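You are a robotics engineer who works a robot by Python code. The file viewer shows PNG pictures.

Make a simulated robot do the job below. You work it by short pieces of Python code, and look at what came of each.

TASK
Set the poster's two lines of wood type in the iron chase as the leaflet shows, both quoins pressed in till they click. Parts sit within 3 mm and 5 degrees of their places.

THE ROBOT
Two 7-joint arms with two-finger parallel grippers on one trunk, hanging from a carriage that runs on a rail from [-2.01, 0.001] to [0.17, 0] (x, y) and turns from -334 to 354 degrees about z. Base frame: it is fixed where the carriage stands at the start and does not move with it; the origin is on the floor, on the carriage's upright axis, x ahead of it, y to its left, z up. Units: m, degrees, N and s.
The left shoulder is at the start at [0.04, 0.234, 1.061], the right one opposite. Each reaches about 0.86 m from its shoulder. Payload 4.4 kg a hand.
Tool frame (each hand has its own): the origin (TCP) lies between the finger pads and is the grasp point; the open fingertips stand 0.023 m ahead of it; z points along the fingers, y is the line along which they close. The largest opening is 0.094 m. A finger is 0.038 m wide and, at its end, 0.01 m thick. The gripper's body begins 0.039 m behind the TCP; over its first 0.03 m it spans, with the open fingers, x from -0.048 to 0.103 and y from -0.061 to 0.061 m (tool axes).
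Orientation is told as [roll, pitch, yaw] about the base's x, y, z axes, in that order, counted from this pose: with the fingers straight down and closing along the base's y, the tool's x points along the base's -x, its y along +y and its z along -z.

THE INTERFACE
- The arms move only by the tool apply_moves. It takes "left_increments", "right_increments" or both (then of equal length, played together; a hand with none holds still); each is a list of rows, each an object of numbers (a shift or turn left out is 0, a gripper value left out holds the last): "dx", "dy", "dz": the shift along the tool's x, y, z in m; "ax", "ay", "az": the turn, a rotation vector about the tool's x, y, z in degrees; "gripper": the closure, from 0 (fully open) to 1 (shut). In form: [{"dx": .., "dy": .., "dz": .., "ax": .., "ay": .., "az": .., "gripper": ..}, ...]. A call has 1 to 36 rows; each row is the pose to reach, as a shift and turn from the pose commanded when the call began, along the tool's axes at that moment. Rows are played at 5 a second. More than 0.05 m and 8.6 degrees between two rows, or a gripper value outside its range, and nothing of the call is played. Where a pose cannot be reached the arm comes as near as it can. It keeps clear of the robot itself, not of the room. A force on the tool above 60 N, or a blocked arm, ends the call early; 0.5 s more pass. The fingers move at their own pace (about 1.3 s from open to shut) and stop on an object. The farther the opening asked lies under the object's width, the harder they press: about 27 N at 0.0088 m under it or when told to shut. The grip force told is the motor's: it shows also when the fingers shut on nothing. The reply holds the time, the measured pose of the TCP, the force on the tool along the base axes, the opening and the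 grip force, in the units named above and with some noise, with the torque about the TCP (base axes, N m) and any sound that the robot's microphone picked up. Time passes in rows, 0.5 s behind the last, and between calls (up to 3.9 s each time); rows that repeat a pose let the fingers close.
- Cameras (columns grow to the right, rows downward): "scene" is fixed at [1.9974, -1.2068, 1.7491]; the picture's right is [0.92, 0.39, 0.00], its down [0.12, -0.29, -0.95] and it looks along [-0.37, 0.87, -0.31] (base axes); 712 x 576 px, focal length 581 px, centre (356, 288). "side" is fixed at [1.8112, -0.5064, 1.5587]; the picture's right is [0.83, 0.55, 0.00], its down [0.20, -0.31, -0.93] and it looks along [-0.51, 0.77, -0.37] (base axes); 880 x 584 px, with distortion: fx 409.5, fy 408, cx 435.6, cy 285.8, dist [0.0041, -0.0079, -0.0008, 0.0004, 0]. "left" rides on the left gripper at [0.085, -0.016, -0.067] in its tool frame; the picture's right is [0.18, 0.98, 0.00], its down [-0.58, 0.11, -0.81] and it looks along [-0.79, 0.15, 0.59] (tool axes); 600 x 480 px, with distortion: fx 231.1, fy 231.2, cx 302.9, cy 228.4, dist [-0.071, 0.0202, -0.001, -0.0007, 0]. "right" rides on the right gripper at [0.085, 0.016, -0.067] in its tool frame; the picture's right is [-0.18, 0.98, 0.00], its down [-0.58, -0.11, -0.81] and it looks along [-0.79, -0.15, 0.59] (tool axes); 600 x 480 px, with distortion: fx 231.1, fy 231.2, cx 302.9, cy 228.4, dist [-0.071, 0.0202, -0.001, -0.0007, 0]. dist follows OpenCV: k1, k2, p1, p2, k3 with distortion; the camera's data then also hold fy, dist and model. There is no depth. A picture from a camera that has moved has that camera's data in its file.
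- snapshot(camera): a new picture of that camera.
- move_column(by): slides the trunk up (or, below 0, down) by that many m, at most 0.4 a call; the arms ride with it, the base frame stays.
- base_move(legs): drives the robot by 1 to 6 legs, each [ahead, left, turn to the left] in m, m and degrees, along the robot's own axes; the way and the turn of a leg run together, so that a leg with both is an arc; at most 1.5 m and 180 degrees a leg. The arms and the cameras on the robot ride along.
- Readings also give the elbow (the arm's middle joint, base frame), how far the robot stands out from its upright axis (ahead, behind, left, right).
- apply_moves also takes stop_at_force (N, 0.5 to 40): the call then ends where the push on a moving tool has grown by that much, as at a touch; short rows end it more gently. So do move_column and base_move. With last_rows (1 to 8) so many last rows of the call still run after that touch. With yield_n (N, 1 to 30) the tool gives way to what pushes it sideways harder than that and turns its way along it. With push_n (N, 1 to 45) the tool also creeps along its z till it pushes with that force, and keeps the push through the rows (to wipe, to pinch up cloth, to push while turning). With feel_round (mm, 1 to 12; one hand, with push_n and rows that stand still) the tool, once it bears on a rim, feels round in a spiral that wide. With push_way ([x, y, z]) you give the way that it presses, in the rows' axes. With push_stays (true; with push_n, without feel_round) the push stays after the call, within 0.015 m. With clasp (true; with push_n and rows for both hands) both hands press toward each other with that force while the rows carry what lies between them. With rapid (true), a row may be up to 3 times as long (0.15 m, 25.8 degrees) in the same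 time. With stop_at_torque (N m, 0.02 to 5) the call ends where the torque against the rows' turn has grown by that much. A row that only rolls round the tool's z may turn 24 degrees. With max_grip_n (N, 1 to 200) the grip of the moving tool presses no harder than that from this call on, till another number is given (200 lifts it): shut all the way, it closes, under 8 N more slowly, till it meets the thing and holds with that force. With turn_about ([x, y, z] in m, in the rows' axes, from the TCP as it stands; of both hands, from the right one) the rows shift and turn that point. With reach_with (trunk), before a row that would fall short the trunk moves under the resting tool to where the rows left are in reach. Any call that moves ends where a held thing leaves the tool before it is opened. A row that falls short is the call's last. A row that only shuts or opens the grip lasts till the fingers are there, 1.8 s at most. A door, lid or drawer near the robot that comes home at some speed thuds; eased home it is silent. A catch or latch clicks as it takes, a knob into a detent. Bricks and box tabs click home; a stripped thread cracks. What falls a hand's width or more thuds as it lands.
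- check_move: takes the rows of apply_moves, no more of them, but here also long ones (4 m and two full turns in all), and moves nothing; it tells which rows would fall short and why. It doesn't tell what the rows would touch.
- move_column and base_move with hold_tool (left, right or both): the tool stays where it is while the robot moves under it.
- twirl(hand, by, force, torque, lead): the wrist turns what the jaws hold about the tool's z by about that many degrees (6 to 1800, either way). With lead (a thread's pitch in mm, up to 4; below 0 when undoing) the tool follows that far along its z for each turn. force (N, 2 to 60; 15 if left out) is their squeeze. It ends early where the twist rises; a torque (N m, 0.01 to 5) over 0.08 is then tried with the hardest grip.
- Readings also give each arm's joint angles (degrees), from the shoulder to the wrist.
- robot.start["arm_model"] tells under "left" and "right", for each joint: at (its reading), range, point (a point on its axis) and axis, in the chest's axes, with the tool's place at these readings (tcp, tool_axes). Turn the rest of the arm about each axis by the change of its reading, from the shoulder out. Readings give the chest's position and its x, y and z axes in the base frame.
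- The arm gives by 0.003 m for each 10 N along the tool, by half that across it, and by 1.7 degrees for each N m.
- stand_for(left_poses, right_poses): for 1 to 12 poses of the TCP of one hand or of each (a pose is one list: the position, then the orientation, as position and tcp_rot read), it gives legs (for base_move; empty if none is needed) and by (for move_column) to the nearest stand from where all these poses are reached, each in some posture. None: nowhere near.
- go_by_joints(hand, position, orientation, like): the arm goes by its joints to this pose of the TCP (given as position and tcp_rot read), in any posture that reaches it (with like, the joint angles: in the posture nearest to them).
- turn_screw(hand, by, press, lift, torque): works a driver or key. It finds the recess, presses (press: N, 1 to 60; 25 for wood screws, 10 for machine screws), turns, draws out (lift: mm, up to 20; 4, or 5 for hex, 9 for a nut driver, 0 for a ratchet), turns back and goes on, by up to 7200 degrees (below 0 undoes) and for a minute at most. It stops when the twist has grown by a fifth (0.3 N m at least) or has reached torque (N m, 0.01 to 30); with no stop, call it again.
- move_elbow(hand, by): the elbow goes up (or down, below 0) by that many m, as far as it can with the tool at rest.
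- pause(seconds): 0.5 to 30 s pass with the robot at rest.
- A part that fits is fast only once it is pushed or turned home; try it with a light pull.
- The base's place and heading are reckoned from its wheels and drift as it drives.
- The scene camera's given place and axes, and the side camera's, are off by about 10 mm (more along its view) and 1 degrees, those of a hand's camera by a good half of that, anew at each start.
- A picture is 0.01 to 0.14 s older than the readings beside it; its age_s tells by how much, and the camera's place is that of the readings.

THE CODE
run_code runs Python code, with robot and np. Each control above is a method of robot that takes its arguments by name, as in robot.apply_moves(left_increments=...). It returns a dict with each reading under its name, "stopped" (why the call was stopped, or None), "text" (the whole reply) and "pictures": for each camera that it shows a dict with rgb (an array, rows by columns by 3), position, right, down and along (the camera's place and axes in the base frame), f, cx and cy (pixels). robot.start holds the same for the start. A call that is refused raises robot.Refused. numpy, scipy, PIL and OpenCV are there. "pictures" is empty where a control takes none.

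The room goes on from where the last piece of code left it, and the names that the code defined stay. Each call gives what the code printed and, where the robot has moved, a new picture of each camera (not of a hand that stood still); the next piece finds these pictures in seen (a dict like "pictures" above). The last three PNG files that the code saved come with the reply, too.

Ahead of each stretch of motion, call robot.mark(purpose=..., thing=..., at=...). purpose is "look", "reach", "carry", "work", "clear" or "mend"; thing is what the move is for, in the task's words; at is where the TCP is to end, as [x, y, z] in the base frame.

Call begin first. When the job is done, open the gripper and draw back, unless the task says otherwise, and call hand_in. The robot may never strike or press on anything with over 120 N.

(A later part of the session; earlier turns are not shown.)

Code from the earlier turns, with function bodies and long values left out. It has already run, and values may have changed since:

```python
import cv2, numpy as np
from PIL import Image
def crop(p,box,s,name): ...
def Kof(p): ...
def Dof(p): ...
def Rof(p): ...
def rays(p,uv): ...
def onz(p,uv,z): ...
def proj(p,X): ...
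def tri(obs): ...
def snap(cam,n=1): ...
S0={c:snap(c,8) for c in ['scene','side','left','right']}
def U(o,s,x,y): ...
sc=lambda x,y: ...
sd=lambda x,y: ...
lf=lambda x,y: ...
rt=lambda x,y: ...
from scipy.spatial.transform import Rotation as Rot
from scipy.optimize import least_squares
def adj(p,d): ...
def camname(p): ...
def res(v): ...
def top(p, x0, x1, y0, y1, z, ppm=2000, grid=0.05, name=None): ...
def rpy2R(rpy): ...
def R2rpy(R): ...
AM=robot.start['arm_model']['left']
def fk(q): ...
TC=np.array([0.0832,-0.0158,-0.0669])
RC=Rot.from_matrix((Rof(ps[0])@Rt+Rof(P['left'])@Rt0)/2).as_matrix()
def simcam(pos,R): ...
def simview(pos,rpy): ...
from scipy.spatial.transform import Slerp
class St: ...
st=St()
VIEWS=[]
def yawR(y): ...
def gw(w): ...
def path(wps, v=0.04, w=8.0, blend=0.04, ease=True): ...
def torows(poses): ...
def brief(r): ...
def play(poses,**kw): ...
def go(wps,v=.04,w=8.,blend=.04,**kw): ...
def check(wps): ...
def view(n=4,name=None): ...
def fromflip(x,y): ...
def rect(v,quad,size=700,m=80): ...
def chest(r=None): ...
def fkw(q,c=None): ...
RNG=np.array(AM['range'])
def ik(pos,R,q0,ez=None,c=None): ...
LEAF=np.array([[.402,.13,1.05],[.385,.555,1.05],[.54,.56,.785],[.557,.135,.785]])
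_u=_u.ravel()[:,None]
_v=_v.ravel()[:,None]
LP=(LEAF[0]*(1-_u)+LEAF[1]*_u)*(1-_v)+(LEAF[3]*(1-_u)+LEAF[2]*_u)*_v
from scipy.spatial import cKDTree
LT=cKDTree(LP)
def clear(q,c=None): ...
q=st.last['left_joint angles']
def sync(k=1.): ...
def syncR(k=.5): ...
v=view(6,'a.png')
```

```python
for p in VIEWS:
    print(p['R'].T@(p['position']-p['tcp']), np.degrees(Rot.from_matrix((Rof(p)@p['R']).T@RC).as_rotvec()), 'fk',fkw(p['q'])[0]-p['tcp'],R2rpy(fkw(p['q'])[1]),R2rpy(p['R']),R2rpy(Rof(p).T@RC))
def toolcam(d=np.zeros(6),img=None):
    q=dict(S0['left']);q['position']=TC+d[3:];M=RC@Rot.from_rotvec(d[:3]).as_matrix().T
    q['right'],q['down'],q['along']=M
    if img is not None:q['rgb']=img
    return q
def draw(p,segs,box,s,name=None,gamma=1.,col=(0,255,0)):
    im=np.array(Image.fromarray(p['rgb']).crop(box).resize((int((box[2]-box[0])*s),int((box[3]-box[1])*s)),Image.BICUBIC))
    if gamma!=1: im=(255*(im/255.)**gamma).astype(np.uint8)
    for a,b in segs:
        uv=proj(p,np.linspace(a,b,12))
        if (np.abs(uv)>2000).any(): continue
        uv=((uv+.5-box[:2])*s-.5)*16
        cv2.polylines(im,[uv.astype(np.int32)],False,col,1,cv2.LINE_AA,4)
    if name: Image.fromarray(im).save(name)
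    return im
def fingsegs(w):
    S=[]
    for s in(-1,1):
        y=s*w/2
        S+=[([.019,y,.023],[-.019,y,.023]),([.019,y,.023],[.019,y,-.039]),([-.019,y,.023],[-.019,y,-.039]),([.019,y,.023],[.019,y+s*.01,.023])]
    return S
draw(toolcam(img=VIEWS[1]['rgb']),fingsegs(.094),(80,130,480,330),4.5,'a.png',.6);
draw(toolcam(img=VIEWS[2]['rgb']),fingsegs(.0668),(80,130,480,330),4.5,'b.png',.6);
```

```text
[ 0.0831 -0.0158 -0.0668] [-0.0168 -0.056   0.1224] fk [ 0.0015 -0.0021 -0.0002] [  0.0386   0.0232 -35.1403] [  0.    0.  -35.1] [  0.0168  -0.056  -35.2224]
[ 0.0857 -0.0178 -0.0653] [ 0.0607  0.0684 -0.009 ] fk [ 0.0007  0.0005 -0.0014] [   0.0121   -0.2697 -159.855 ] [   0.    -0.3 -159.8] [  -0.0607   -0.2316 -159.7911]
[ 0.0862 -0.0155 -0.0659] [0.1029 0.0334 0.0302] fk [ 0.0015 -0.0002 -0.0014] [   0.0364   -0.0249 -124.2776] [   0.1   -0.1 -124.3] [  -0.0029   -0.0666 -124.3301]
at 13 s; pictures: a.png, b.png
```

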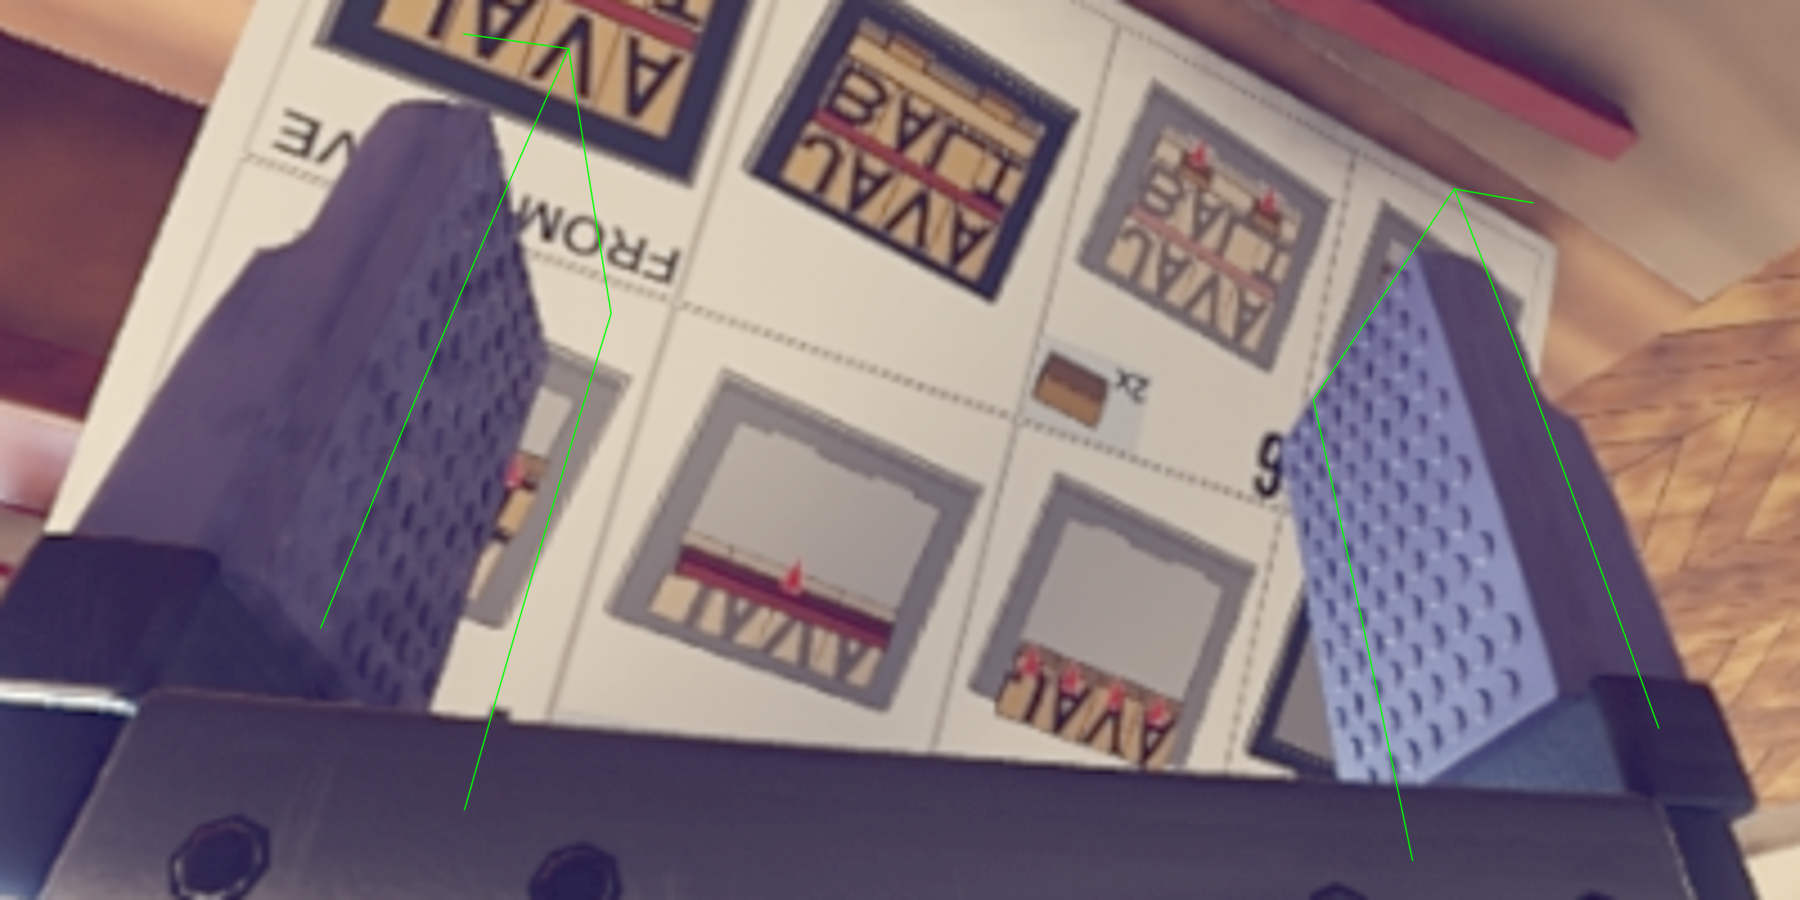

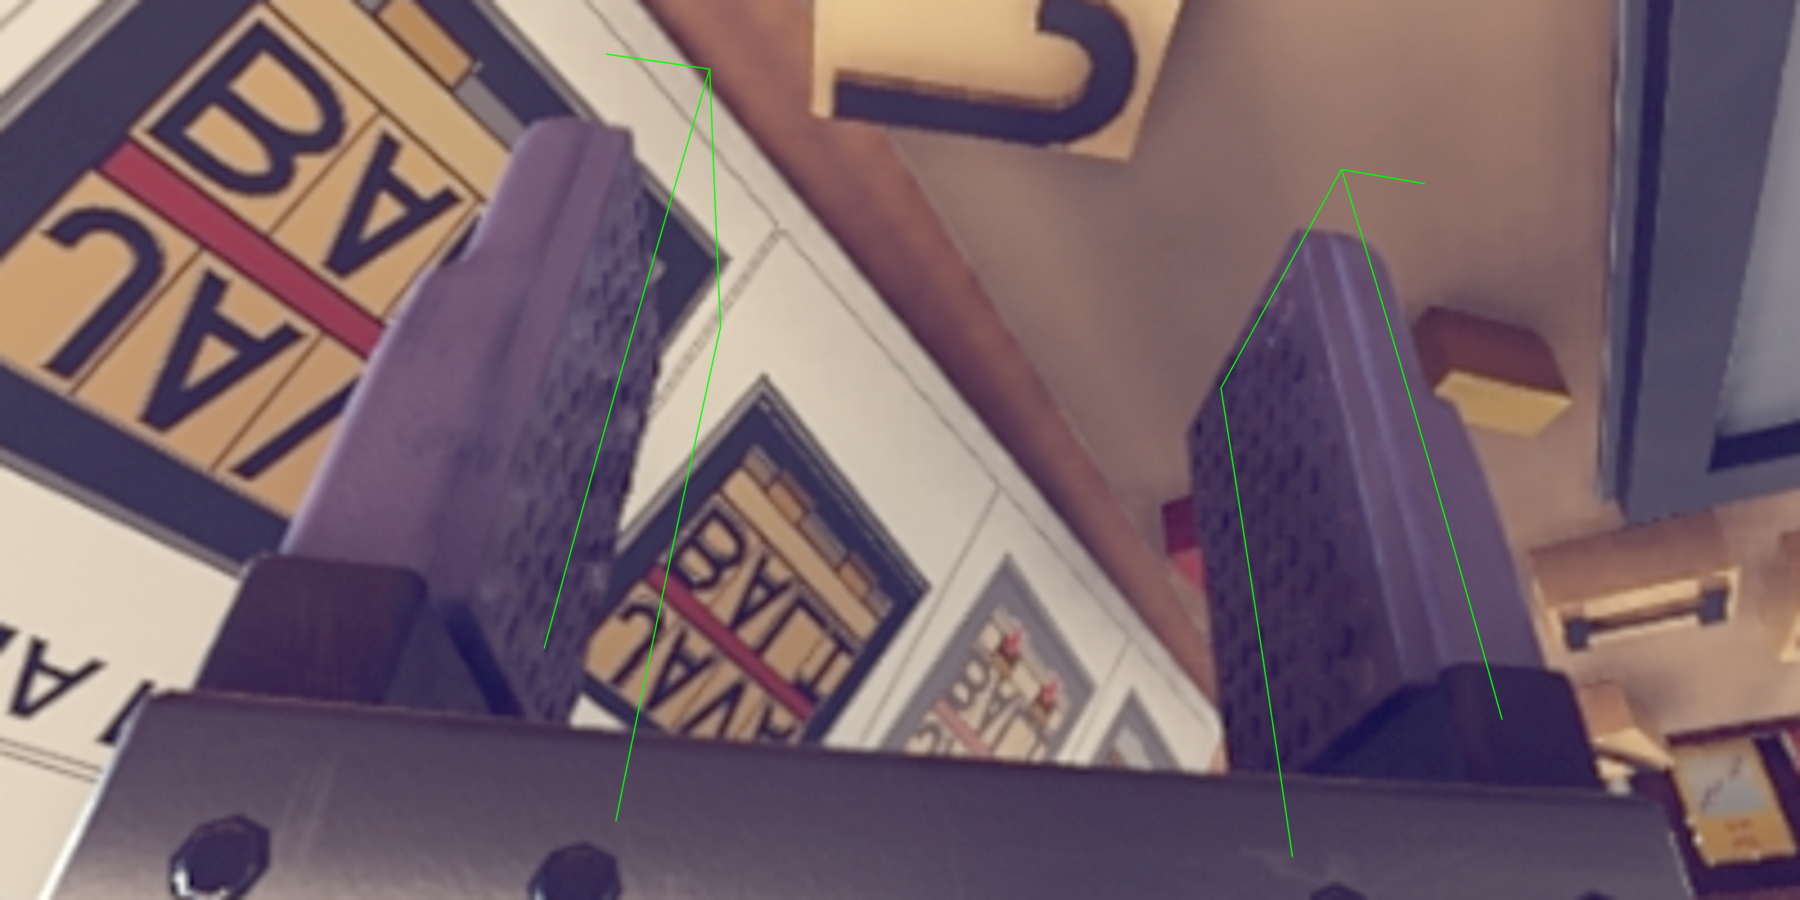

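```python
import scipy.ndimage as ndi
TC=np.array([.085,-.016,-.067])
PR={};PV={}
def par(n,v,s=None,keep=False):
    PR[n]=(v,s)
    if not(keep and n in PV): PV[n]=v
for i in range(3): par('cr%d'%i,0,np.radians(.45)); par('ct%d'%i,0,.005)
par('zb',.794,.01);par('hb',.021,.004);par('lb',.05,.002);par('wW',.038,.002);par('wN',.029,.002)
par('cx',.778,.02);par('cy',.382,.02);par('ca',0,.05);par('Wi',.145,.005);par('Li',.142,.005);par('bw',.018,.003);par('zc',.806,.01);par('zbed',.797,.01)
par('ny',.036,.003);par('nw',.032,.003);par('nd',.004,.002)
par('fx',.019,.0005);par('fz',.023,.0005);par('fw',0,.0005)
par('lq',.013,.002);par('wq',.028,.002);par('hq',.02,.005)
par('lr',.012,.002);par('wr',.142,.004);par('hr',.019,.005);par('lp',.018,.002)
def Rz(a): c,s=np.cos(a),np.sin(a);return np.array([[c,-s,0],[s,c,0],[0,0,1]])
def rv(v): return cv2.Rodrigues(np.array(v,float))[0]
def regview(i):
    p=VIEWS[i];p['Rc']=Rot.from_matrix(Rof(p).T@RC).as_matrix();p['tc']=p['position']-p['Rc']@TC
    for k in range(3): par('v%dr%d'%(i,k),0,np.radians(.08));par('v%dt%d'%(i,k),0,.0005)
    par('v%dw'%i,p['w'],.0007)
def tool(i,V=PV):
    p=VIEWS[i];return p['tc']+[V['v%dt%d'%(i,k)] for k in range(3)],rv([V['v%dr%d'%(i,k)] for k in range(3)])@p['Rc']
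def campose(i,V=PV):
    t,R=tool(i,V);M=RC@rv([V['cr%d'%k] for k in range(3)]).T@R.T
    return t+R@(TC+[V['ct%d'%k] for k in range(3)]),M
def cam(i):
    q=dict(VIEWS[i]);q['position'],M=campose(i);q['right'],q['down'],q['along']=M;return q
OBJ={}
DIM={'W':('lb','wW','hb'),'N':('lb','wN','hb'),'q':('lq','wq','hq'),'r':('lr','wr','hr'),'p':('lp','wr','hr')}
def addobj(n,kind,x,y,a,base='zb',z=None):
    OBJ[n]=(kind,base);par(n+'.x',x,.03);par(n+'.y',y,.03);par(n+'.a',np.radians(a),.5)
    if base=='free':
        par(n+'.z',z,.02);par(n+'.rx',0,.01);par(n+'.ry',0,.01)
SG=np.array([[-1,-1],[-1,1],[1,1],[1,-1]])
def frame(n,V=PV):
    kind,base=OBJ[n];d=np.array([V[k] for k in DIM[kind]]);R=Rz(V[n+'.a'])
    if base=='free': R=rv([V[n+'.rx'],V[n+'.ry'],0])@R;z=V[n+'.z']
    else: z=V[base]
    return np.array([V[n+'.x'],V[n+'.y'],z]),R,d
def geom(n,i,V=PV):
    if n=='chase':
        L,W,b=V['Li']/2,V['Wi']/2,V['bw'];zc,z0=V['zc'],V['zbed']
        X=[[s[0]*L,s[1]*W,zc] for s in SG]+[[s[0]*L,s[1]*W,z0] for s in SG]+[[s[0]*(L+b),s[1]*(W+b),zc] for s in SG]
        for z in(zc,z0):
            for s in(-1,1):
                y0=s*V['ny']-V['nw']/2;y1=y0+V['nw'];X+=[[L,y0,z],[L+V['nd'],y0,z],[L+V['nd'],y1,z],[L,y1,z]]
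        return np.array(X)@Rz(V['ca']).T+[V['cx'],V['cy'],0]
    if n=='fing':
        t,R=tool(i,V);w=V['v%dw'%i]/2+V['fw']
        return t+np.array([[V['fx'],-w,V['fz']],[-V['fx'],-w,V['fz']],[V['fx'],w,V['fz']],[-V['fx'],w,V['fz']]])@R.T
    if n.startswith('pt'): return np.array([[V[n+k] for k in 'xyz']])
    c,R,d=frame(n,V)
    return c+np.array([[s[0]*d[0]/2,s[1]*d[1]/2,z] for z in(d[2],0) for s in SG])@R.T
POBS=[];EOBS={}
def nrm(uv):
    p=VIEWS[0];n=cv2.undistortPointsIter(np.array(uv,float).reshape(-1,1,2),Kof(p),Dof(p),None,None,(3,100,1e-9)).reshape(-1,2);return np.c_[n,np.ones(len(n))]
def pob(i,n,k,uv,s=.7): POBS.append((i,n,k,nrm([uv])[0],s))
class Track(dict):
    def __getitem__(s,k): s.used.add(k);return dict.__getitem__(s,k)
def blockres(i,n,po,eo,V):
    o,M=campose(i,V);G=(geom(n,i,V)-o)@M.T;r=[]
    for k,x,s in po: r.append((G[k,:2]/G[k,2]-x[:2])*231/s)
    for a,b,x,s in eo:
        l=np.cross(G[a],G[b]);r.append(x@l/np.hypot(l[0],l[1])*231/s)
    return np.concatenate(r)
def solve(free=None,views=None,it=8,verbose=False):
    B={}
    for i,n,k,x,s in POBS: B.setdefault((i,n),([],[]))[0].append((k,x,s))
    for (i,n),e in EOBS.items():
        if e: B.setdefault((i,n),([],[]))[1].extend(e)
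    if views is not None: B={k:b for k,b in B.items() if k[0] in views}
    dep={}
    for k,b in B.items():
        T=Track(PV);T.used=set();blockres(*k,*b,T);dep[k]=[u for u in T.used if free is None or free(u)]
    names=sorted(set(sum(dep.values(),[])));ix={n:j for j,n in enumerate(names)};sg=np.array([PR[n][1] for n in names])
    for _ in range(it):
        H=np.eye(len(names));g=np.array([(PV[n]-PR[n][0])/PR[n][1] for n in names]);tot={}
        for k,b in B.items():
            if not dep[k]: continue
            r=blockres(*k,*b,PV);J=[]
            for n in dep[k]:
                v0=PV[n];PV[n]=v0+1e-6;J.append((blockres(*k,*b,PV)-r)/1e-6*PR[n][1]);PV[n]=v0
            J=np.array(J).T;w=1/(1+(r/1.5)**2)**(.5 if _<it//2 else 1);jj=[ix[n] for n in dep[k]]
            H[np.ix_(jj,jj)]+=J.T@(J*w[:,None]);g[jj]+=J.T@(w*r);tot[k]=(len(r),round(float(np.sqrt(np.mean(r*r))),2))
        d=-np.linalg.solve(H,g)
        for n,x,s in zip(names,d,sg): PV[n]+=x*s
    global SD
    SD=dict(zip(names,np.sqrt(np.diag(np.linalg.inv(H)))*sg))
    if verbose: print(tot)
def show(*ns):
    out=[]
    for n in ns:
        ang=n.startswith('cr') or n=='ca' or n.endswith(('.a','.rx','.ry'));k=57.296 if ang else 1000
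        out.append('%s=%.1f(%.1f)'%(n,PV[n]*k,SD.get(n,0)*k))
    print(' '.join(out))
def showo(*os):
    for o in os: show(*[k for k in PV if k.startswith(o+'.')])
GL='cr0 cr1 cr2 ct0 ct1 ct2 fx fz fw zb hb lb wW wN cx cy ca Wi Li bw zc zbed ny nw nd lq wq hq lr wr hr lp'.split()
for i in range(3): regview(i)
for i,L in ((1,[(487,108),(548,345),(1415,250),(1283,435)]),(2,[(630,130),(660,360),(1298,230),(1187,428)])):
    for k,xy in enumerate(L): pob(i,'fing',k,U((80,130),4.5,*xy),1.2)
addobj('J','N',.592,.487,-34)
for k,xy in enumerate([(1072,753),(1127,841),(993,930),(948,826)]): pob(1,'J',k,fromflip(*xy))
for k,xy in {0:(652,388),1:(656,283),2:(858,318),3:(828,414),5:(665,249),6:(851,283)}.items(): pob(2,'J',k,U((0,0),2.5,*xy))
for k,xy in {9:(1135,252),1:(1203,295),0:(1150,586),4:(1155,567),8:(1105,614)}.items(): pob(2,'chase',k,U((0,0),2.5,*xy))
for k,xy in {0:(403,855),4:(410,867),8:(422,770)}.items(): pob(1,'chase',k,fromflip(*xy))
for j,(a,b) in enumerate([((382,116),(1285,810)),((394,169),(1265,783)),((375,219),(1262,750)),((55,515),(1351,537))]):
    X=tri([(VIEWS[2],U((0,0),2.5,*a)),(VIEWS[1],fromflip(*b))])[0]
    for k,x in zip('xyz',X): par('pt%d%s'%(j,k),x,.05)
    pob(2,'pt%d'%j,0,U((0,0),2.5,*a));pob(1,'pt%d'%j,0,fromflip(*b))
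def ft(i,x0,y0,c,r,ppm=3200,z=.816): return proj(VIEWS[i],[x0+r/ppm,y0+c/ppm,z])[0]
for k,xy in {11:(746,795),10:(1322,797),2:(1264,738),3:(801,739)}.items(): pob(0,'chase',k,ft(0,.62,.05,*xy))
addobj('V','W',.69,.115,111);addobj('B','W',.76,.215,-90);addobj('I','N',.692,.25,2);addobj('A1','W',.84,.15,-60)
addobj('Q1','q',.656,.373,50);addobj('RS','r',.589,.265,7)
for k,xy in {0:(147,314),1:(101,200),3:(296,260)}.items(): pob(0,'V',k,ft(0,.62,.05,*xy))
for k,xy in {0:(165,617),1:(121,507),2:(275,451),3:(321,567)}.items(): pob(1,'V',k,ft(1,.52,.05,*xy))
for k,xy in {0:(595,391),1:(595,522),2:(432,522),3:(432,391)}.items(): pob(0,'B',k,ft(0,.62,.05,*xy))
for k,xy in {0:(620,694),3:(456,694)}.items(): pob(1,'B',k,ft(1,.52,.05,*xy))
for k,xy in {0:(593,473),1:(692,466),2:(701,627),5:(736,470),6:(743,620)}.items(): pob(1,'I',k,ft(1,.52,.05,*xy))
for k,xy in {1:(190,462),2:(200,623),5:(317,448)}.items(): pob(2,'I',k,ft(2,.52,.2,*xy))
solve(verbose=True);show(*GL);showo('J','V','B','I')
```

```text
{(1, 'fing'): (8, 0.66), (2, 'fing'): (8, 0.49), (1, 'J'): (8, 0.63), (2, 'J'): (12, 0.43), (2, 'chase'): (10, 2.84), (1, 'chase'): (6, 1.08), (2, 'pt0'): (2, 0.3), (1, 'pt0'): (2, 0.67), (2, 'pt1'): (2, 0.13), (1, 'pt1'): (2, 0.26), (2, 'pt2'): (2, 0.16), (1, 'pt2'): (2, 0.34), (2, 'pt3'): (2, 0.03), (1, 'pt3'): (2, 0.09), (0, 'chase'): (8, 0.3), (0, 'V'): (6, 0.54), (1, 'V'): (8, 0.84), (0, 'B'): (8, 1.16), (1, 'B'): (4, 0.31), (1, 'I'): (10, 0.47), (2, 'I'): (6, 0.52)}
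cr0=0.2(0.1) cr1=0.2(0.1) cr2=-0.2(0.2) ct0=0.9(0.9) ct1=5.8(0.5) ct2=5.5(0.9) fx=18.1(0.3) fz=22.9(0.5) fw=0.8(0.4) zb=792.2(1.3) hb=18.8(0.6) lb=50.2(0.3) wW=38.0(0.6) wN=29.7(0.4) cx=781.0(0.8) cy=380.8(1.0) ca=0.3(0.3) Wi=145.0(0.8) Li=141.9(1.1) bw=18.0(0.3) zc=803.0(1.4) zbed=792.9(1.6) ny=36.0(3.0) nw=32.0(3.0) nd=4.0(2.0) lq=13.0(0.0) wq=28.0(0.0) hq=20.0(0.0) lr=12.0(0.0) wr=142.0(0.0) hr=19.0(0.0) lp=18.0(0.0)
J.x=595.0(0.7) J.y=485.9(0.7) J.a=-33.6(0.4)
V.x=691.9(1.1) V.y=117.4(1.2) V.a=109.8(0.7)
B.x=760.1(0.9) B.y=215.5(1.1) B.a=-89.9(0.6)
I.x=696.1(0.8) I.y=249.4(1.0) I.a=3.6(0.8)
at 13 s; pictures: none, as the robot has not moved
```

```python
PRES={}   # view -> objects present
def occluders(i):
    O={n:frame(n) for n in PRES.get(i,[])}
    O={n:(c+R@[0,0,d[2]/2],R,d/2) for n,(c,R,d) in O.items()}
    for n in list(O):
        if OBJ[n][0] in 'WN':
            c,R,h=O[n];O[n+'#']=(c+R@[0,0,h[2]+.001],R,np.array([h[0]-.003,h[1]-.003,.001]))
    t,R=tool(i);w=PV['v%dw'%i]/2
    for s in(-1,1):
        O['f%d'%s]=(t+R@[0,s*(w+.006),-.008],R,np.array([.0205,.0075,.0325]))
        O['g%d'%s]=(t+R@[0,s*(w+.009),-.018],R,np.array([.0205,.009,.026]))
    O['body']=(t+R@[-.0,0,-.07],R,np.array([.03,.075,.034]))
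    L,W,b=PV['Li']/2,PV['Wi']/2,PV['bw'];Rc=Rz(PV['ca']);c=np.array([PV['cx'],PV['cy'],(PV['zc']+PV['zbed'])/2]);h=(PV['zc']-PV['zbed'])/2
    O['c0']=(c+Rc@[-L-b/2,0,0],Rc,np.array([b/2,W+b,h]));O['c1']=(c+Rc@[L+b/2+PV['nd']/2,0,0],Rc,np.array([b/2-PV['nd']/2,W+b,h]))
    O['c2']=(c+Rc@[0,-W-b/2,0],Rc,np.array([L+b,b/2,h]));O['c3']=(c+Rc@[0,W+b/2,0],Rc,np.array([L+b,b/2,h]))
    return O
def hidden(o,X,O,own=None):
    hid=np.zeros(len(X),bool)
    for n,(c,R,h) in O.items():
        h=h-.0002 if (n==own or (own=='chase' and n[0]=='c' and len(n)==2)) else h+.0004
        a=(o-c)@R;d=(X-o)@R;d=np.where(np.abs(d)<1e-9,1e-9,d)
        t1=(-h-a)/d;t2=(h-a)/d;tn=np.minimum(t1,t2).max(1);tf=np.maximum(t1,t2).min(1)
        hid|=(tn<tf)&(tn<1)&(tf>0)
    return hid
BE=[(0,1),(1,2),(2,3),(3,0),(4,5),(5,6),(6,7),(7,4),(0,4),(1,5),(2,6),(3,7)]
CE=[(0,1),(1,2),(3,0),(4,5),(5,6),(7,4),(8,9),(9,10),(10,11),(11,8),(3,12),(13,14),(15,16),(17,18),(19,2),(12,13),(14,15),(16,17),(18,19),(7,20),(21,22),(23,24),(25,26),(27,6)]
def edges(i,n,rad=2.,thr=2.5,only=None):
    c=cam(i);G=geom(n,i);O=occluders(i);img=VIEWS[i]['rgbf'];out=[]
    if 'sm' not in VIEWS[i]: VIEWS[i]['sm']=[ndi.spline_filter(cv2.GaussianBlur(img[...,k],(0,0),.5)) for k in range(3)]
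    sm=VIEWS[i]['sm']
    for a,b in (only or (CE if n=='chase' else BE)):
        m=int(np.clip(np.linalg.norm(G[a]-G[b])/.0015,3,70));t=(np.arange(m)+.5)/m*.86+.07
        X=G[a]+(G[b]-G[a])*t[:,None];uv=proj(c,X);tg=proj(c,X+(G[b]-G[a])*1e-3)-uv
        ok=~hidden(c['position'],X,O,n)&(uv[:,0]>4)&(uv[:,0]<595)&(uv[:,1]>4)&(uv[:,1]<272+uv[:,0]*.066)
        if ok.sum()<2: continue
        uv=uv[ok];tg=tg[ok];L=np.linalg.norm(tg,axis=1).mean()*1e3*ok.mean()
        if L<3: continue
        nn=np.c_[-tg[:,1],tg[:,0]];nn/=np.linalg.norm(nn,axis=1,keepdims=True)
        s=np.arange(-rad-.5,rad+.51,.125);Q=uv[:,None]+nn[:,None]*s[None,:,None]
        pr=np.stack([ndi.map_coordinates(sm[k],[Q[...,1],Q[...,0]],order=3,prefilter=False,mode='nearest') for k in range(3)],-1)
        pr=ndi.uniform_filter1d(pr,3,axis=0,mode='nearest')
        g=np.linalg.norm(np.gradient(pr,.125,axis=1),axis=2)
        loc=np.zeros_like(g,bool);loc[:,1:-1]=(g[:,1:-1]>=g[:,:-2])&(g[:,1:-1]>g[:,2:])
        sc_=g*loc*np.exp(-.5*(s/rad)**2);j=sc_.argmax(1);good=sc_.max(1)>thr
        if good.sum()<2: continue
        q=Q[np.arange(len(j)),j][good]
        sig=(.3 if (n=='chase' or max(a,b)<4) else .5)*np.sqrt(max(1,len(q)/max(1,min(4,L/12))))
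        out.append((a,b,nrm(q),sig))
    EOBS[(i,n)]=out
def overlay(i,box,s,name,objs=None,gamma=.65):
    c=cam(i);O=occluders(i)
    im=draw(c,[],box,s,None,gamma)
    for n in (objs or PRES[i]+['chase']):
        G=geom(n,i)
        for a,b in (CE if n=='chase' else BE):
            X=np.linspace(G[a],G[b],int(np.linalg.norm(G[a]-G[b])/.0015)+2);X=X[~hidden(c['position'],X,O,n)]
            for u in (proj(c,X) if len(X) else []):
                if abs(u).max()<2000: cv2.circle(im,tuple((((u+.5-box[:2])*s-.5)*16).astype(int).tolist()),18,(0,255,0),-1,cv2.LINE_AA,4)
    if name: Image.fromarray(im).save(name)
    return im
PRES[0]=['V','B','A1'];PRES[1]=['J','V','B','I','Q1','RS'];PRES[2]=['J','I','B','Q1']
for k,xy in {0:(990,457),1:(1053,386),2:(1078,405),3:(1020,482)}.items(): pob(1,'Q1',k,ft(1,.52,.05,*xy))
for k,xy in {0:(487,454),2:(587,405),3:(522,478),6:(657,396)}.items(): pob(2,'Q1',k,ft(2,.52,.2,*xy))
for k,xy in {0:(462,230),1:(916,172),2:(921,210),3:(466,265),6:(946,225)}.items(): pob(1,'RS',k,ft(1,.52,.05,*xy))
for k,xy in {0:(350,617),1:(412,722),2:(272,801),3:(210,695)}.items(): pob(0,'A1',k,ft(0,.62,.05,*xy))
solve()
for rep in range(2):
    for i in range(3):
        for n in PRES[i]+['chase']: edges(i,n,1.5)
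    solve(verbose=rep)
show(*GL);showo('J','V','B','I','A1','Q1','RS')
overlay(2,(230,10,600,300),4.5,'a.png');overlay(1,(210,0,600,180),4.6,'b.png');overlay(0,(300,0,540,100),6,'c.png');
```

```text
{(1, 'fing'): (8, 0.69), (2, 'fing'): (8, 0.5), (1, 'J'): (200, 0.65), (2, 'J'): (174, 0.42), (2, 'chase'): (394, 0.55), (1, 'chase'): (95, 0.74), (2, 'pt0'): (2, 0.34), (1, 'pt0'): (2, 0.78), (2, 'pt1'): (2, 0.18), (1, 'pt1'): (2, 0.37), (2, 'pt2'): (2, 0.1), (1, 'pt2'): (2, 0.21), (2, 'pt3'): (2, 0.06), (1, 'pt3'): (2, 0.2), (0, 'chase'): (361, 0.77), (0, 'V'): (75, 0.44), (1, 'V'): (191, 0.36), (0, 'B'): (180, 0.54), (1, 'B'): (155, 0.44), (1, 'I'): (166, 0.29), (2, 'I'): (90, 0.54), (1, 'Q1'): (122, 0.49), (2, 'Q1'): (53, 0.39), (1, 'RS'): (269, 0.26), (0, 'A1'): (218, 0.32), (2, 'B'): (163, 0.68)}
cr0=0.2(0.1) cr1=0.2(0.1) cr2=-0.1(0.2) ct0=0.9(0.8) ct1=6.0(0.4) ct2=5.4(0.9) fx=18.1(0.3) fz=22.9(0.5) fw=0.8(0.4) zb=791.9(1.0) hb=19.1(0.2) lb=50.2(0.1) wW=38.5(0.2) wN=30.1(0.1) cx=780.1(0.6) cy=380.1(0.6) ca=-0.0(0.2) Wi=145.5(0.3) Li=141.7(0.5) bw=18.0(0.1) zc=803.5(1.0) zbed=794.5(1.0) ny=36.0(3.0) nw=32.0(3.0) nd=3.0(0.3) lq=11.8(0.2) wq=29.3(0.3) hq=19.3(0.3) lr=11.8(0.3) wr=143.0(0.8) hr=17.7(0.8) lp=18.0(0.0)
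J.x=594.9(0.6) J.y=486.1(0.6) J.a=-33.3(0.3)
V.x=690.7(0.9) V.y=116.9(0.7) V.a=109.5(0.4)
B.x=759.9(0.7) B.y=215.2(0.6) B.a=-89.7(0.3)
I.x=695.5(0.6) I.y=249.1(0.6) I.a=3.5(0.4)
A1.x=839.1(1.0) A1.y=152.0(0.8) A1.a=-60.5(0.9)
Q1.x=659.5(0.5) Q1.y=369.0(0.5) Q1.a=50.5(0.6)
RS.x=591.9(0.6) RS.y=261.1(0.9) RS.a=7.1(0.2)
at 13 s; pictures: a.png, b.png, c.png
```

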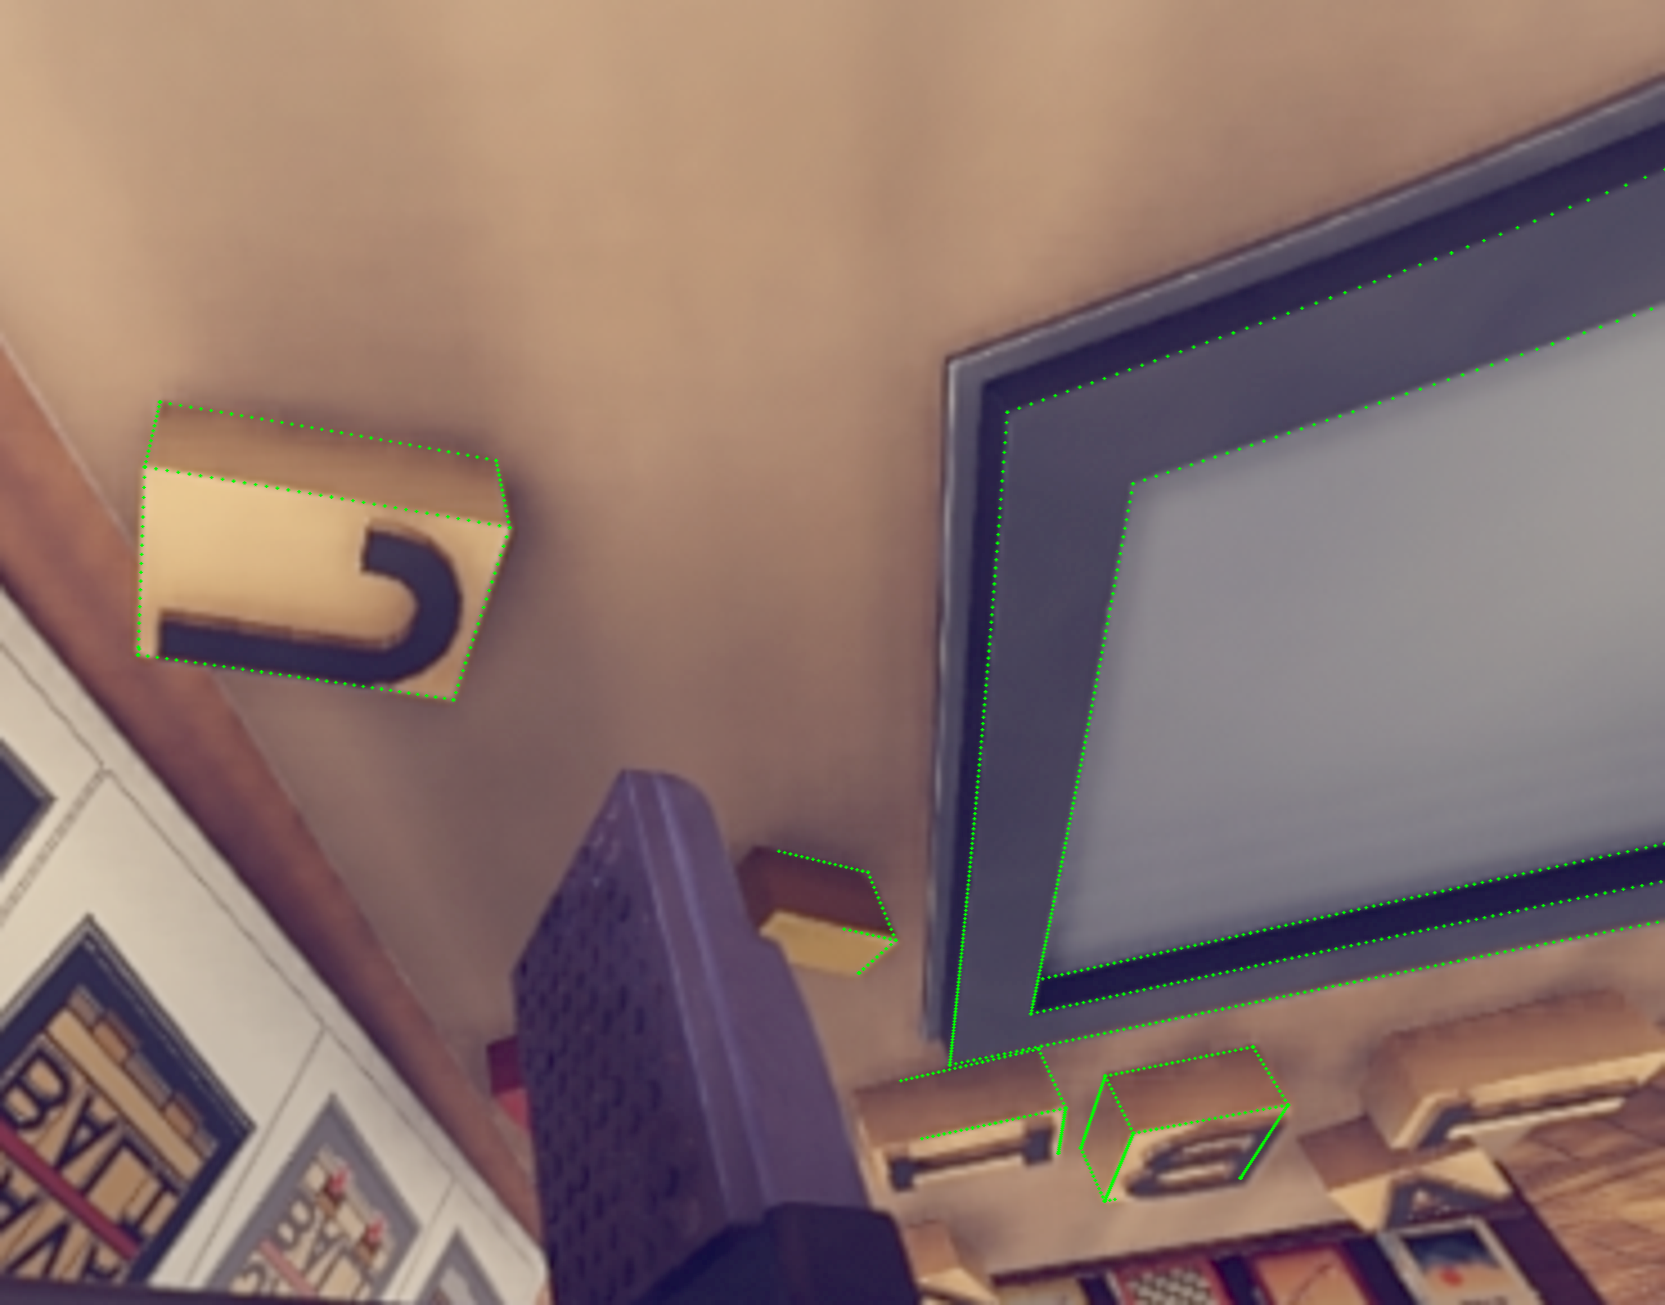

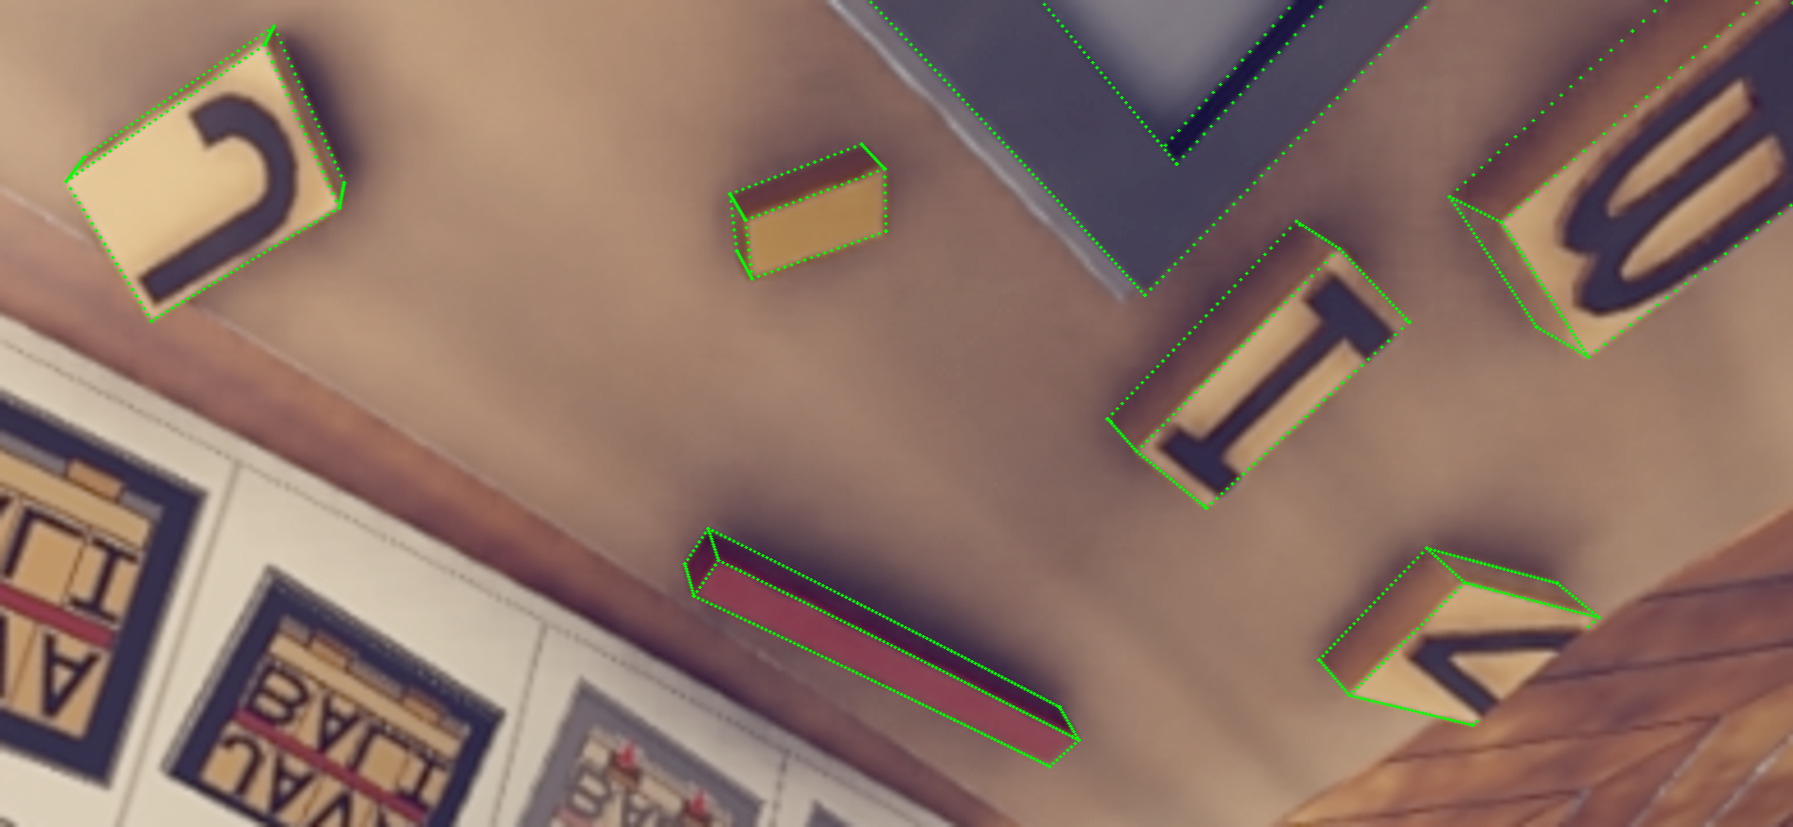

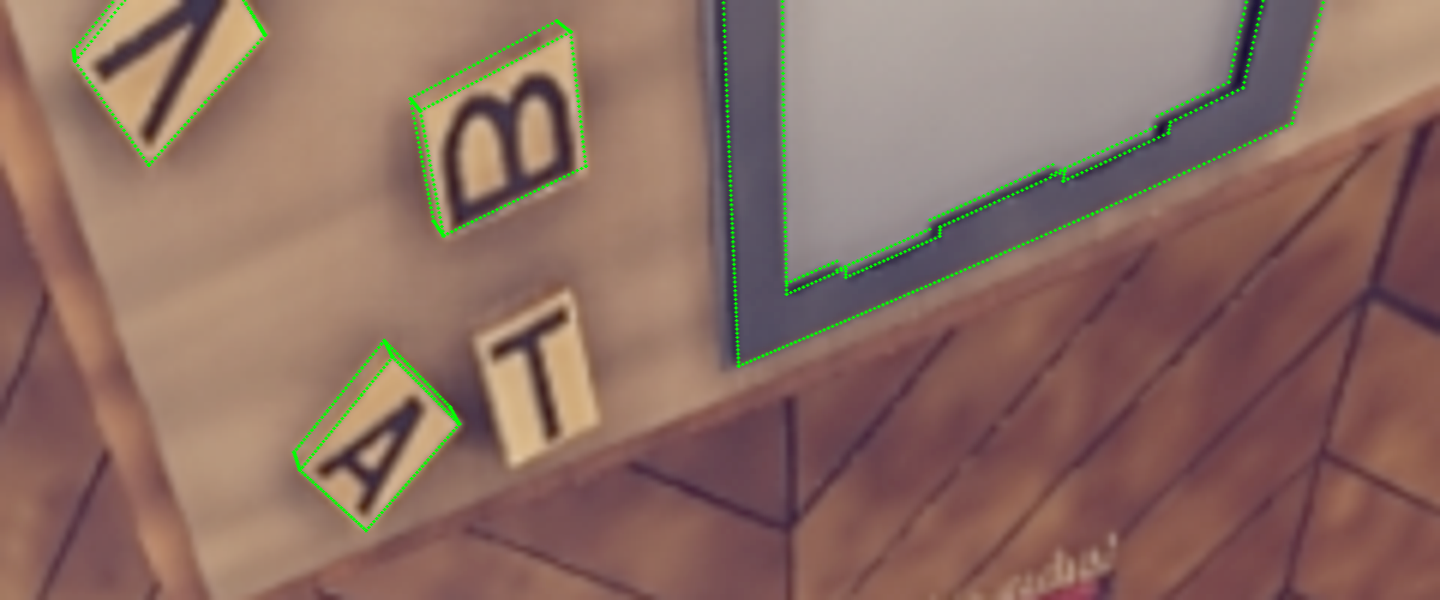

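```python
q=np.array(st.last['left_joint angles']);print(clear(q))
def ik1(pos,R,q0,j1,c=None,lim=True):
    def f(q):
        t,Rq,pp=fkw(q,c)
        return np.r_[(t-pos)*1000,np.degrees(Rot.from_matrix(Rq@R.T).as_rotvec())*3,(q[0]-j1)*.1]
    s=least_squares(f,np.array(q0,float)); return s.x,np.linalg.norm(s.fun[:6])
for j1 in (90,100,110,120,130,140):
    qq,e=ik1(np.array([.595,.486,.826]),yawR(-123.3),q,j1);print(j1,np.round(qq),round(e,2),fkw(qq)[2][3],clear(qq))
print([[PV['pt%d%s'%(j,k)] for k in 'xyz'] for j in range(4)])
print(tool(2)[0],VIEWS[2]['tc'],VIEWS[2]['tcp'])
crop(seen['side'],(220,180,360,330),8,'a.png')
```

```text
[0.1722 0.0974 0.0936]
90 [  90.  111. -151.   96.   80.  -30.  -97.] 0.0 [0.4412 0.5276 1.2735] [0.2302 0.1475 0.0658]
100 [ 100.  118. -151.   96.   75.  -39. -101.] 0.0 [0.399  0.5344 1.2453] [0.1957 0.1282 0.0658]
110 [ 110.  128. -148.   96.   69.  -51. -106.] 0.0 [0.3517 0.5305 1.2019] [0.1558 0.0911 0.0658]
120 [ 120.  138. -143.   96.   62.  -63. -113.] 0.0 [0.3103 0.5105 1.1471] [0.1235 0.0474 0.0658]
130 [ 130.  147. -136.   96.   54.  -75. -121.] 0.0 [0.2842 0.4748 1.089 ] [0.1111 0.007  0.0658]
140 [ 140.  155. -129.   96.   45.  -85. -130.] 0.0 [0.2767 0.4286 1.0359] [0.1092 0.0029 0.0658]
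[[np.float64(0.5349063703556489), np.float64(0.5638736678795234), np.float64(0.7844680842412612)], [np.float64(0.5310943511397306), np.float64(0.5551471310684567), np.float64(0.7888540521421377)], [np.float64(0.5247652067314581), np.float64(0.5501943852134615), np.float64(0.7993341288721802)], [np.float64(0.48020002836137726), np.float64(0.5483108190640671), np.float64(0.8774728225802052)]]
[0.5921 0.4884 0.885 ] [0.5921 0.4882 0.8853] [0.5912 0.4874 0.8865]
at 13 s; pictures: a.png
```

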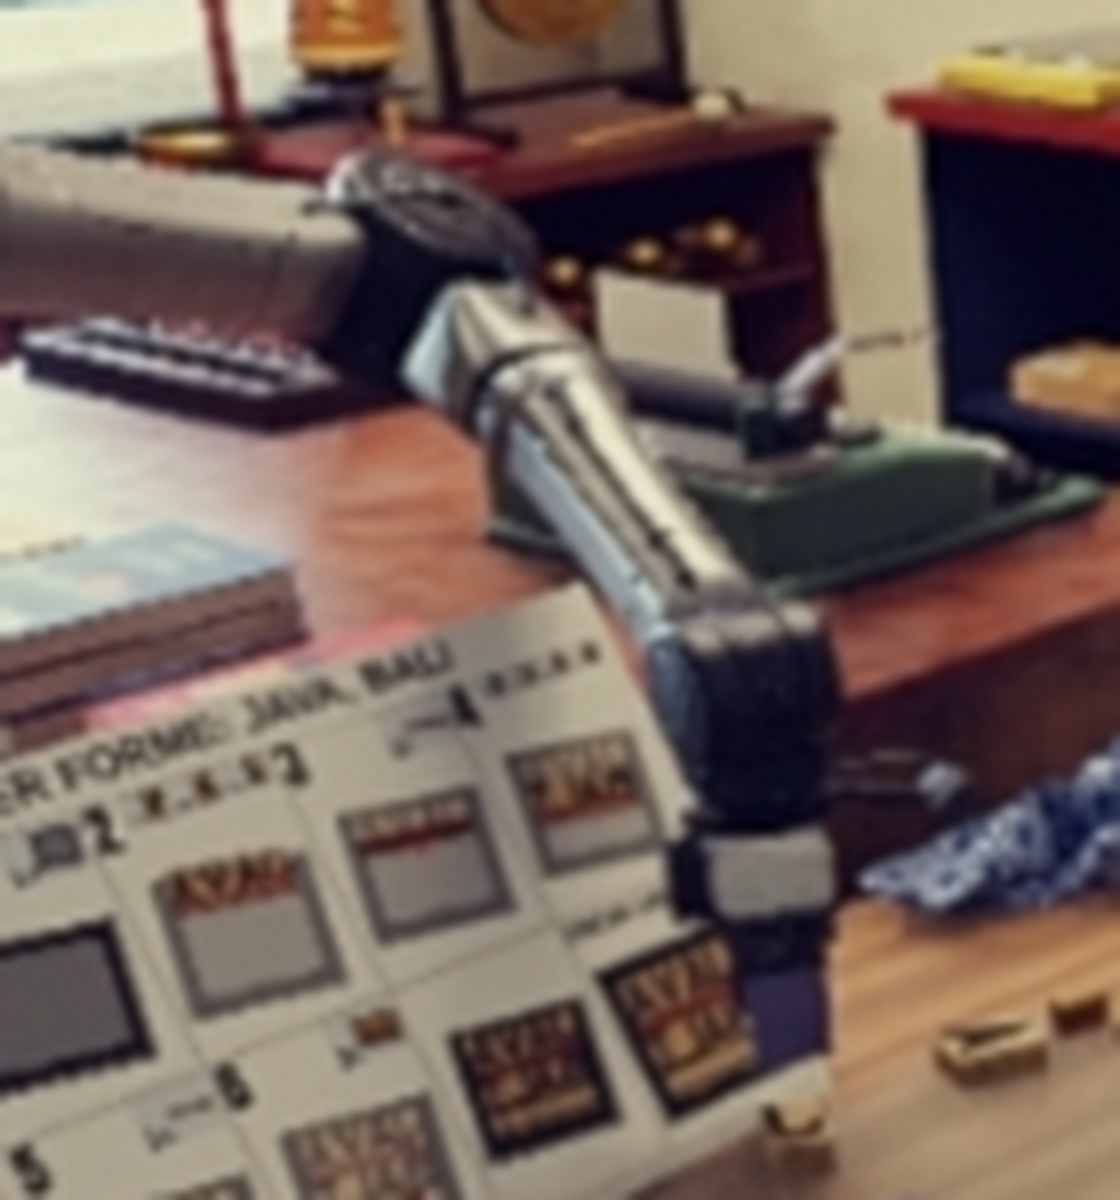

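```python
def jac(q,c=None):
    t,R,_=fkw(q,c);J=np.zeros((6,7))
    for i in range(7):
        d=np.array(q,float);d[i]+=.01;t2,R2,_=fkw(d,c)
        J[:3,i]=(t2-t)/.01;J[3:,i]=Rot.from_matrix(R2@R.T).as_rotvec()/.01
    return t,R,J
def pred(q,wps,c=None,n=12):
    q=np.array(q,float);mc=np.ones(3)*9
    for pos,R1 in wps:
        t0,Ra,_=fkw(q,c);sl=Slerp([0,1],Rot.from_matrix([Ra,R1]))
        for u in np.linspace(0,1,n+1)[1:]:
            for _ in range(2):
                t,R,J=jac(q,c);e=np.r_[t0+(np.array(pos)-t0)*u-t,Rot.from_matrix(sl(u).as_matrix()@R.T).as_rotvec()]
                q=q+np.linalg.pinv(J)@e
            mc=np.minimum(mc,clear(q,c))
    return np.round(q,1),mc
print(pred(VIEWS[0]['q'],[fkw(VIEWS[1]['q'])[:2]],n=20),VIEWS[1]['q'])
print(pred(VIEWS[1]['q'],[fkw(VIEWS[2]['q'])[:2]]),VIEWS[2]['q'])
print(pred(VIEWS[2]['q'],[([.595,.486,.826],yawR(-123.3))]))
for ez in (1.28,1.32,1.34,1.36):
    qq,e=ik(fkw(q)[0],fkw(q)[1],q,ez);print(ez,np.round(qq),pred(qq,[([.595,.486,.826],yawR(-123.3))]))
```

```text
(array([  97.2,  135.3, -111.3,  122. ,   77.1,  -79.3, -135.8]), array([0.2139, 0.1845, 0.1723])) [97.5, 135.4, -111.3, 122.0, 77.0, -79.6, -135.9]
(array([ 111.3,  137.2, -134. ,  103.8,   66.2,  -66.9, -111.5]), array([0.1617, 0.0856, 0.0936])) [107.8, 134.7, -134.8, 103.8, 68.2, -63.2, -109.8]
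(array([ 115.9,  133.6, -145.4,   95.9,   65.2,  -58.2, -109.9]), array([0.1349, 0.0658, 0.0658]))
1.28 [  90.  123. -136.  104.   77.  -46. -103.] (array([  99.3,  117.9, -151.1,   95.9,   75.4,  -38.5, -100.6]), array([0.1983, 0.1303, 0.0658]))
1.32 [  74.  116. -132.  104.   82.  -34.  -99.] (array([  79.8,  105.5, -147.6,   95.9,   82.9,  -22.7,  -94.6]), array([0.2454, 0.1475, 0.0658]))
1.34 [  61.  112. -126.  104.   85.  -26.  -98.] (array([  62.6,  100.4, -137.4,   95.9,   86.7,  -15.5,  -92.6]), array([0.2513, 0.1475, 0.0658]))
1.36 [  38.  107. -112.  104.   91.  -16.  -97.] (array([  36.8,   97.4, -117. ,   95.9,   90.5,   -9.9,  -92. ]), array([0.2532, 0.1475, 0.0658]))
at 13 s; pictures: none, as the robot has not moved
```

```python
seq=[('J',[.595,.486,.826],-123.3),('c',[.735,.438,.83],-90),('A2',[.59,.615,.826],-60),('c',[.735,.40,.83],-90),('V',[.69,.117,.826],19.5),('c',[.735,.36,.83],-90),('A1',[.839,.152,.826],-150),('c',[.735,.32,.83],-90),('RS',[.592,.261,.826],-83),('c',[.77,.38,.83],-90)]
for ez in (1.2044,1.33):
    qq,e=ik(fkw(q)[0],fkw(q)[1],q,ez)
    for n,p,y in seq:
        qq,mc=pred(qq,[(p,yawR(y))]);print(n,qq,mc)
    print()
```

```text
J [ 115.8  133.6 -145.4   95.9   65.2  -58.2 -109.9] [0.135  0.066  0.0658]
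c [ 143.6  124.  -157.8   81.1   64.6  -68.7  -76.1] [0.0858 0.0685 0.0751]
A2 [ 123.7  137.8 -134.7   72.4   70.9  -64.6  -76.1] [0.0794 0.0448 0.0844]
c [ 145.7  123.9 -161.2   85.7   62.3  -69.7  -69.7] [0.0767 0.0475 0.0831]
V [ 174.4  159.4 -171.2  105.2   21.6 -101.7   52. ] [0.0034 0.0037 0.1403]
c [ 148.2  122.1 -166.9   89.8   61.2  -69.4  -62.4] [0.0033 0.0054 0.143 ]
A1 [ 197.7  130.9 -204.6   75.    52.6  -79.4 -110.9] [0.1061 0.1061 0.2001]
c [ 152.7  121.4 -172.9   93.    59.3  -70.4  -56. ] [0.105  0.105  0.1907]
RS [ 137.   130.9 -170.5  118.1   43.4  -73.3  -32.1] [0.0537 0.0439 0.0555]
c [ 154.6  118.7 -172.2   80.8   65.9  -67.5  -67.7] [0.058  0.0519 0.0685]

J [  71.9  102.7 -143.4   95.9   84.9  -18.9  -93.5] [0.2493 0.1475 0.0658]
c [  77.6   88.9 -139.5   81.1  105.7  -29.3  -71.8] [0.2413 0.1579 0.0762]
A2 [  88.6  106.7 -160.9   72.4  133.9  -25.1  -88.2] [0.2339 0.1566 0.0844]
c [  70.    88.  -129.2   85.7   95.8  -30.9  -60.2] [0.2391 0.1613 0.0835]
V [  67.4   65.7 -117.9  105.1   62.   -47.6  107.6] [0.2272 0.2179 0.1403]
c [  73.9   86.  -131.5   89.8   88.3  -32.4  -49.7] [0.2292 0.221  0.1432]
A1 [  75.3   59.  -125.4   75.    95.6  -41.7  -98.8] [0.2324 0.2726 0.2   ]
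c [  75.4   83.3 -131.8   93.    82.5  -34.1  -40.5] [0.2333 0.2645 0.1907]
RS [  68.4   84.4 -134.3  118.1   41.6  -38.    11.5] [0.2373 0.1371 0.0555]
c [  73.9   83.3 -131.8   80.8  101.   -32.9  -62.6] [0.2384 0.1505 0.0687]
at 13 s; pictures: none, as the robot has not moved
```

```python
def look(objs,n=4,fit=True,rad=(3,1.5),allv=False):
    p=view(n);i=len(VIEWS)-1;regview(i);PRES[i]=list(objs)
    if fit: refit(i,rad,allv)
    return i
def refit(i,rad=(3,1.5),allv=False):
    for r_ in rad:
        for o in PRES[i]+['chase']: edges(i,o,r_)
        solve(it=5)
    print('tool',tool(i)[0],R2rpy(tool(i)[1]),'camderived',VIEWS[i]['tc'],'read',VIEWS[i]['tcp'],'cmd',VIEWS[i]['cmd'][0])
def syncv(i=-1):
    i=i%len(VIEWS);st.p,st.R=tool(i)
syncv()
tJ=np.array([PV['J.x'],PV['J.y'],PV['zb']+.011+.023]);RJ=yawR(np.degrees(PV['J.a'])-90)
robot.mark(purpose='reach',thing='wood type J',at=tJ.tolist())
r=robot.move_elbow(hand='left',by=.135);st.last=r;brief(r)
i=look(['J','I','B','Q1']);showo('J')
```

```text
t 14.7 pos [0.5913, 0.4873, 0.8864] rot [0.1, -0.1, -124.3] F [0.4, -0.1, 0.5] T [-0.02, 0.01, -0.02] w 0.0668 0.0
   q [63.4, 112.2, -127.2, 103.9, 84.7, -27.6, -98.0] elbow [0.4439, 0.5253, 1.3366] chest [0.1663, -0.0002, 1.3003] stopped None
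view 3
tool [0.5923 0.4882 0.885 ] [  -0.0013   -0.0893 -124.346 ] camderived [0.5921 0.4881 0.8852] read [0.5913 0.4873 0.8864] cmd [0.5921 0.4884 0.885 ]
J.x=594.8(0.5) J.y=485.9(0.6) J.a=-33.3(0.2)
at 15 s; pictures: scene, side
```

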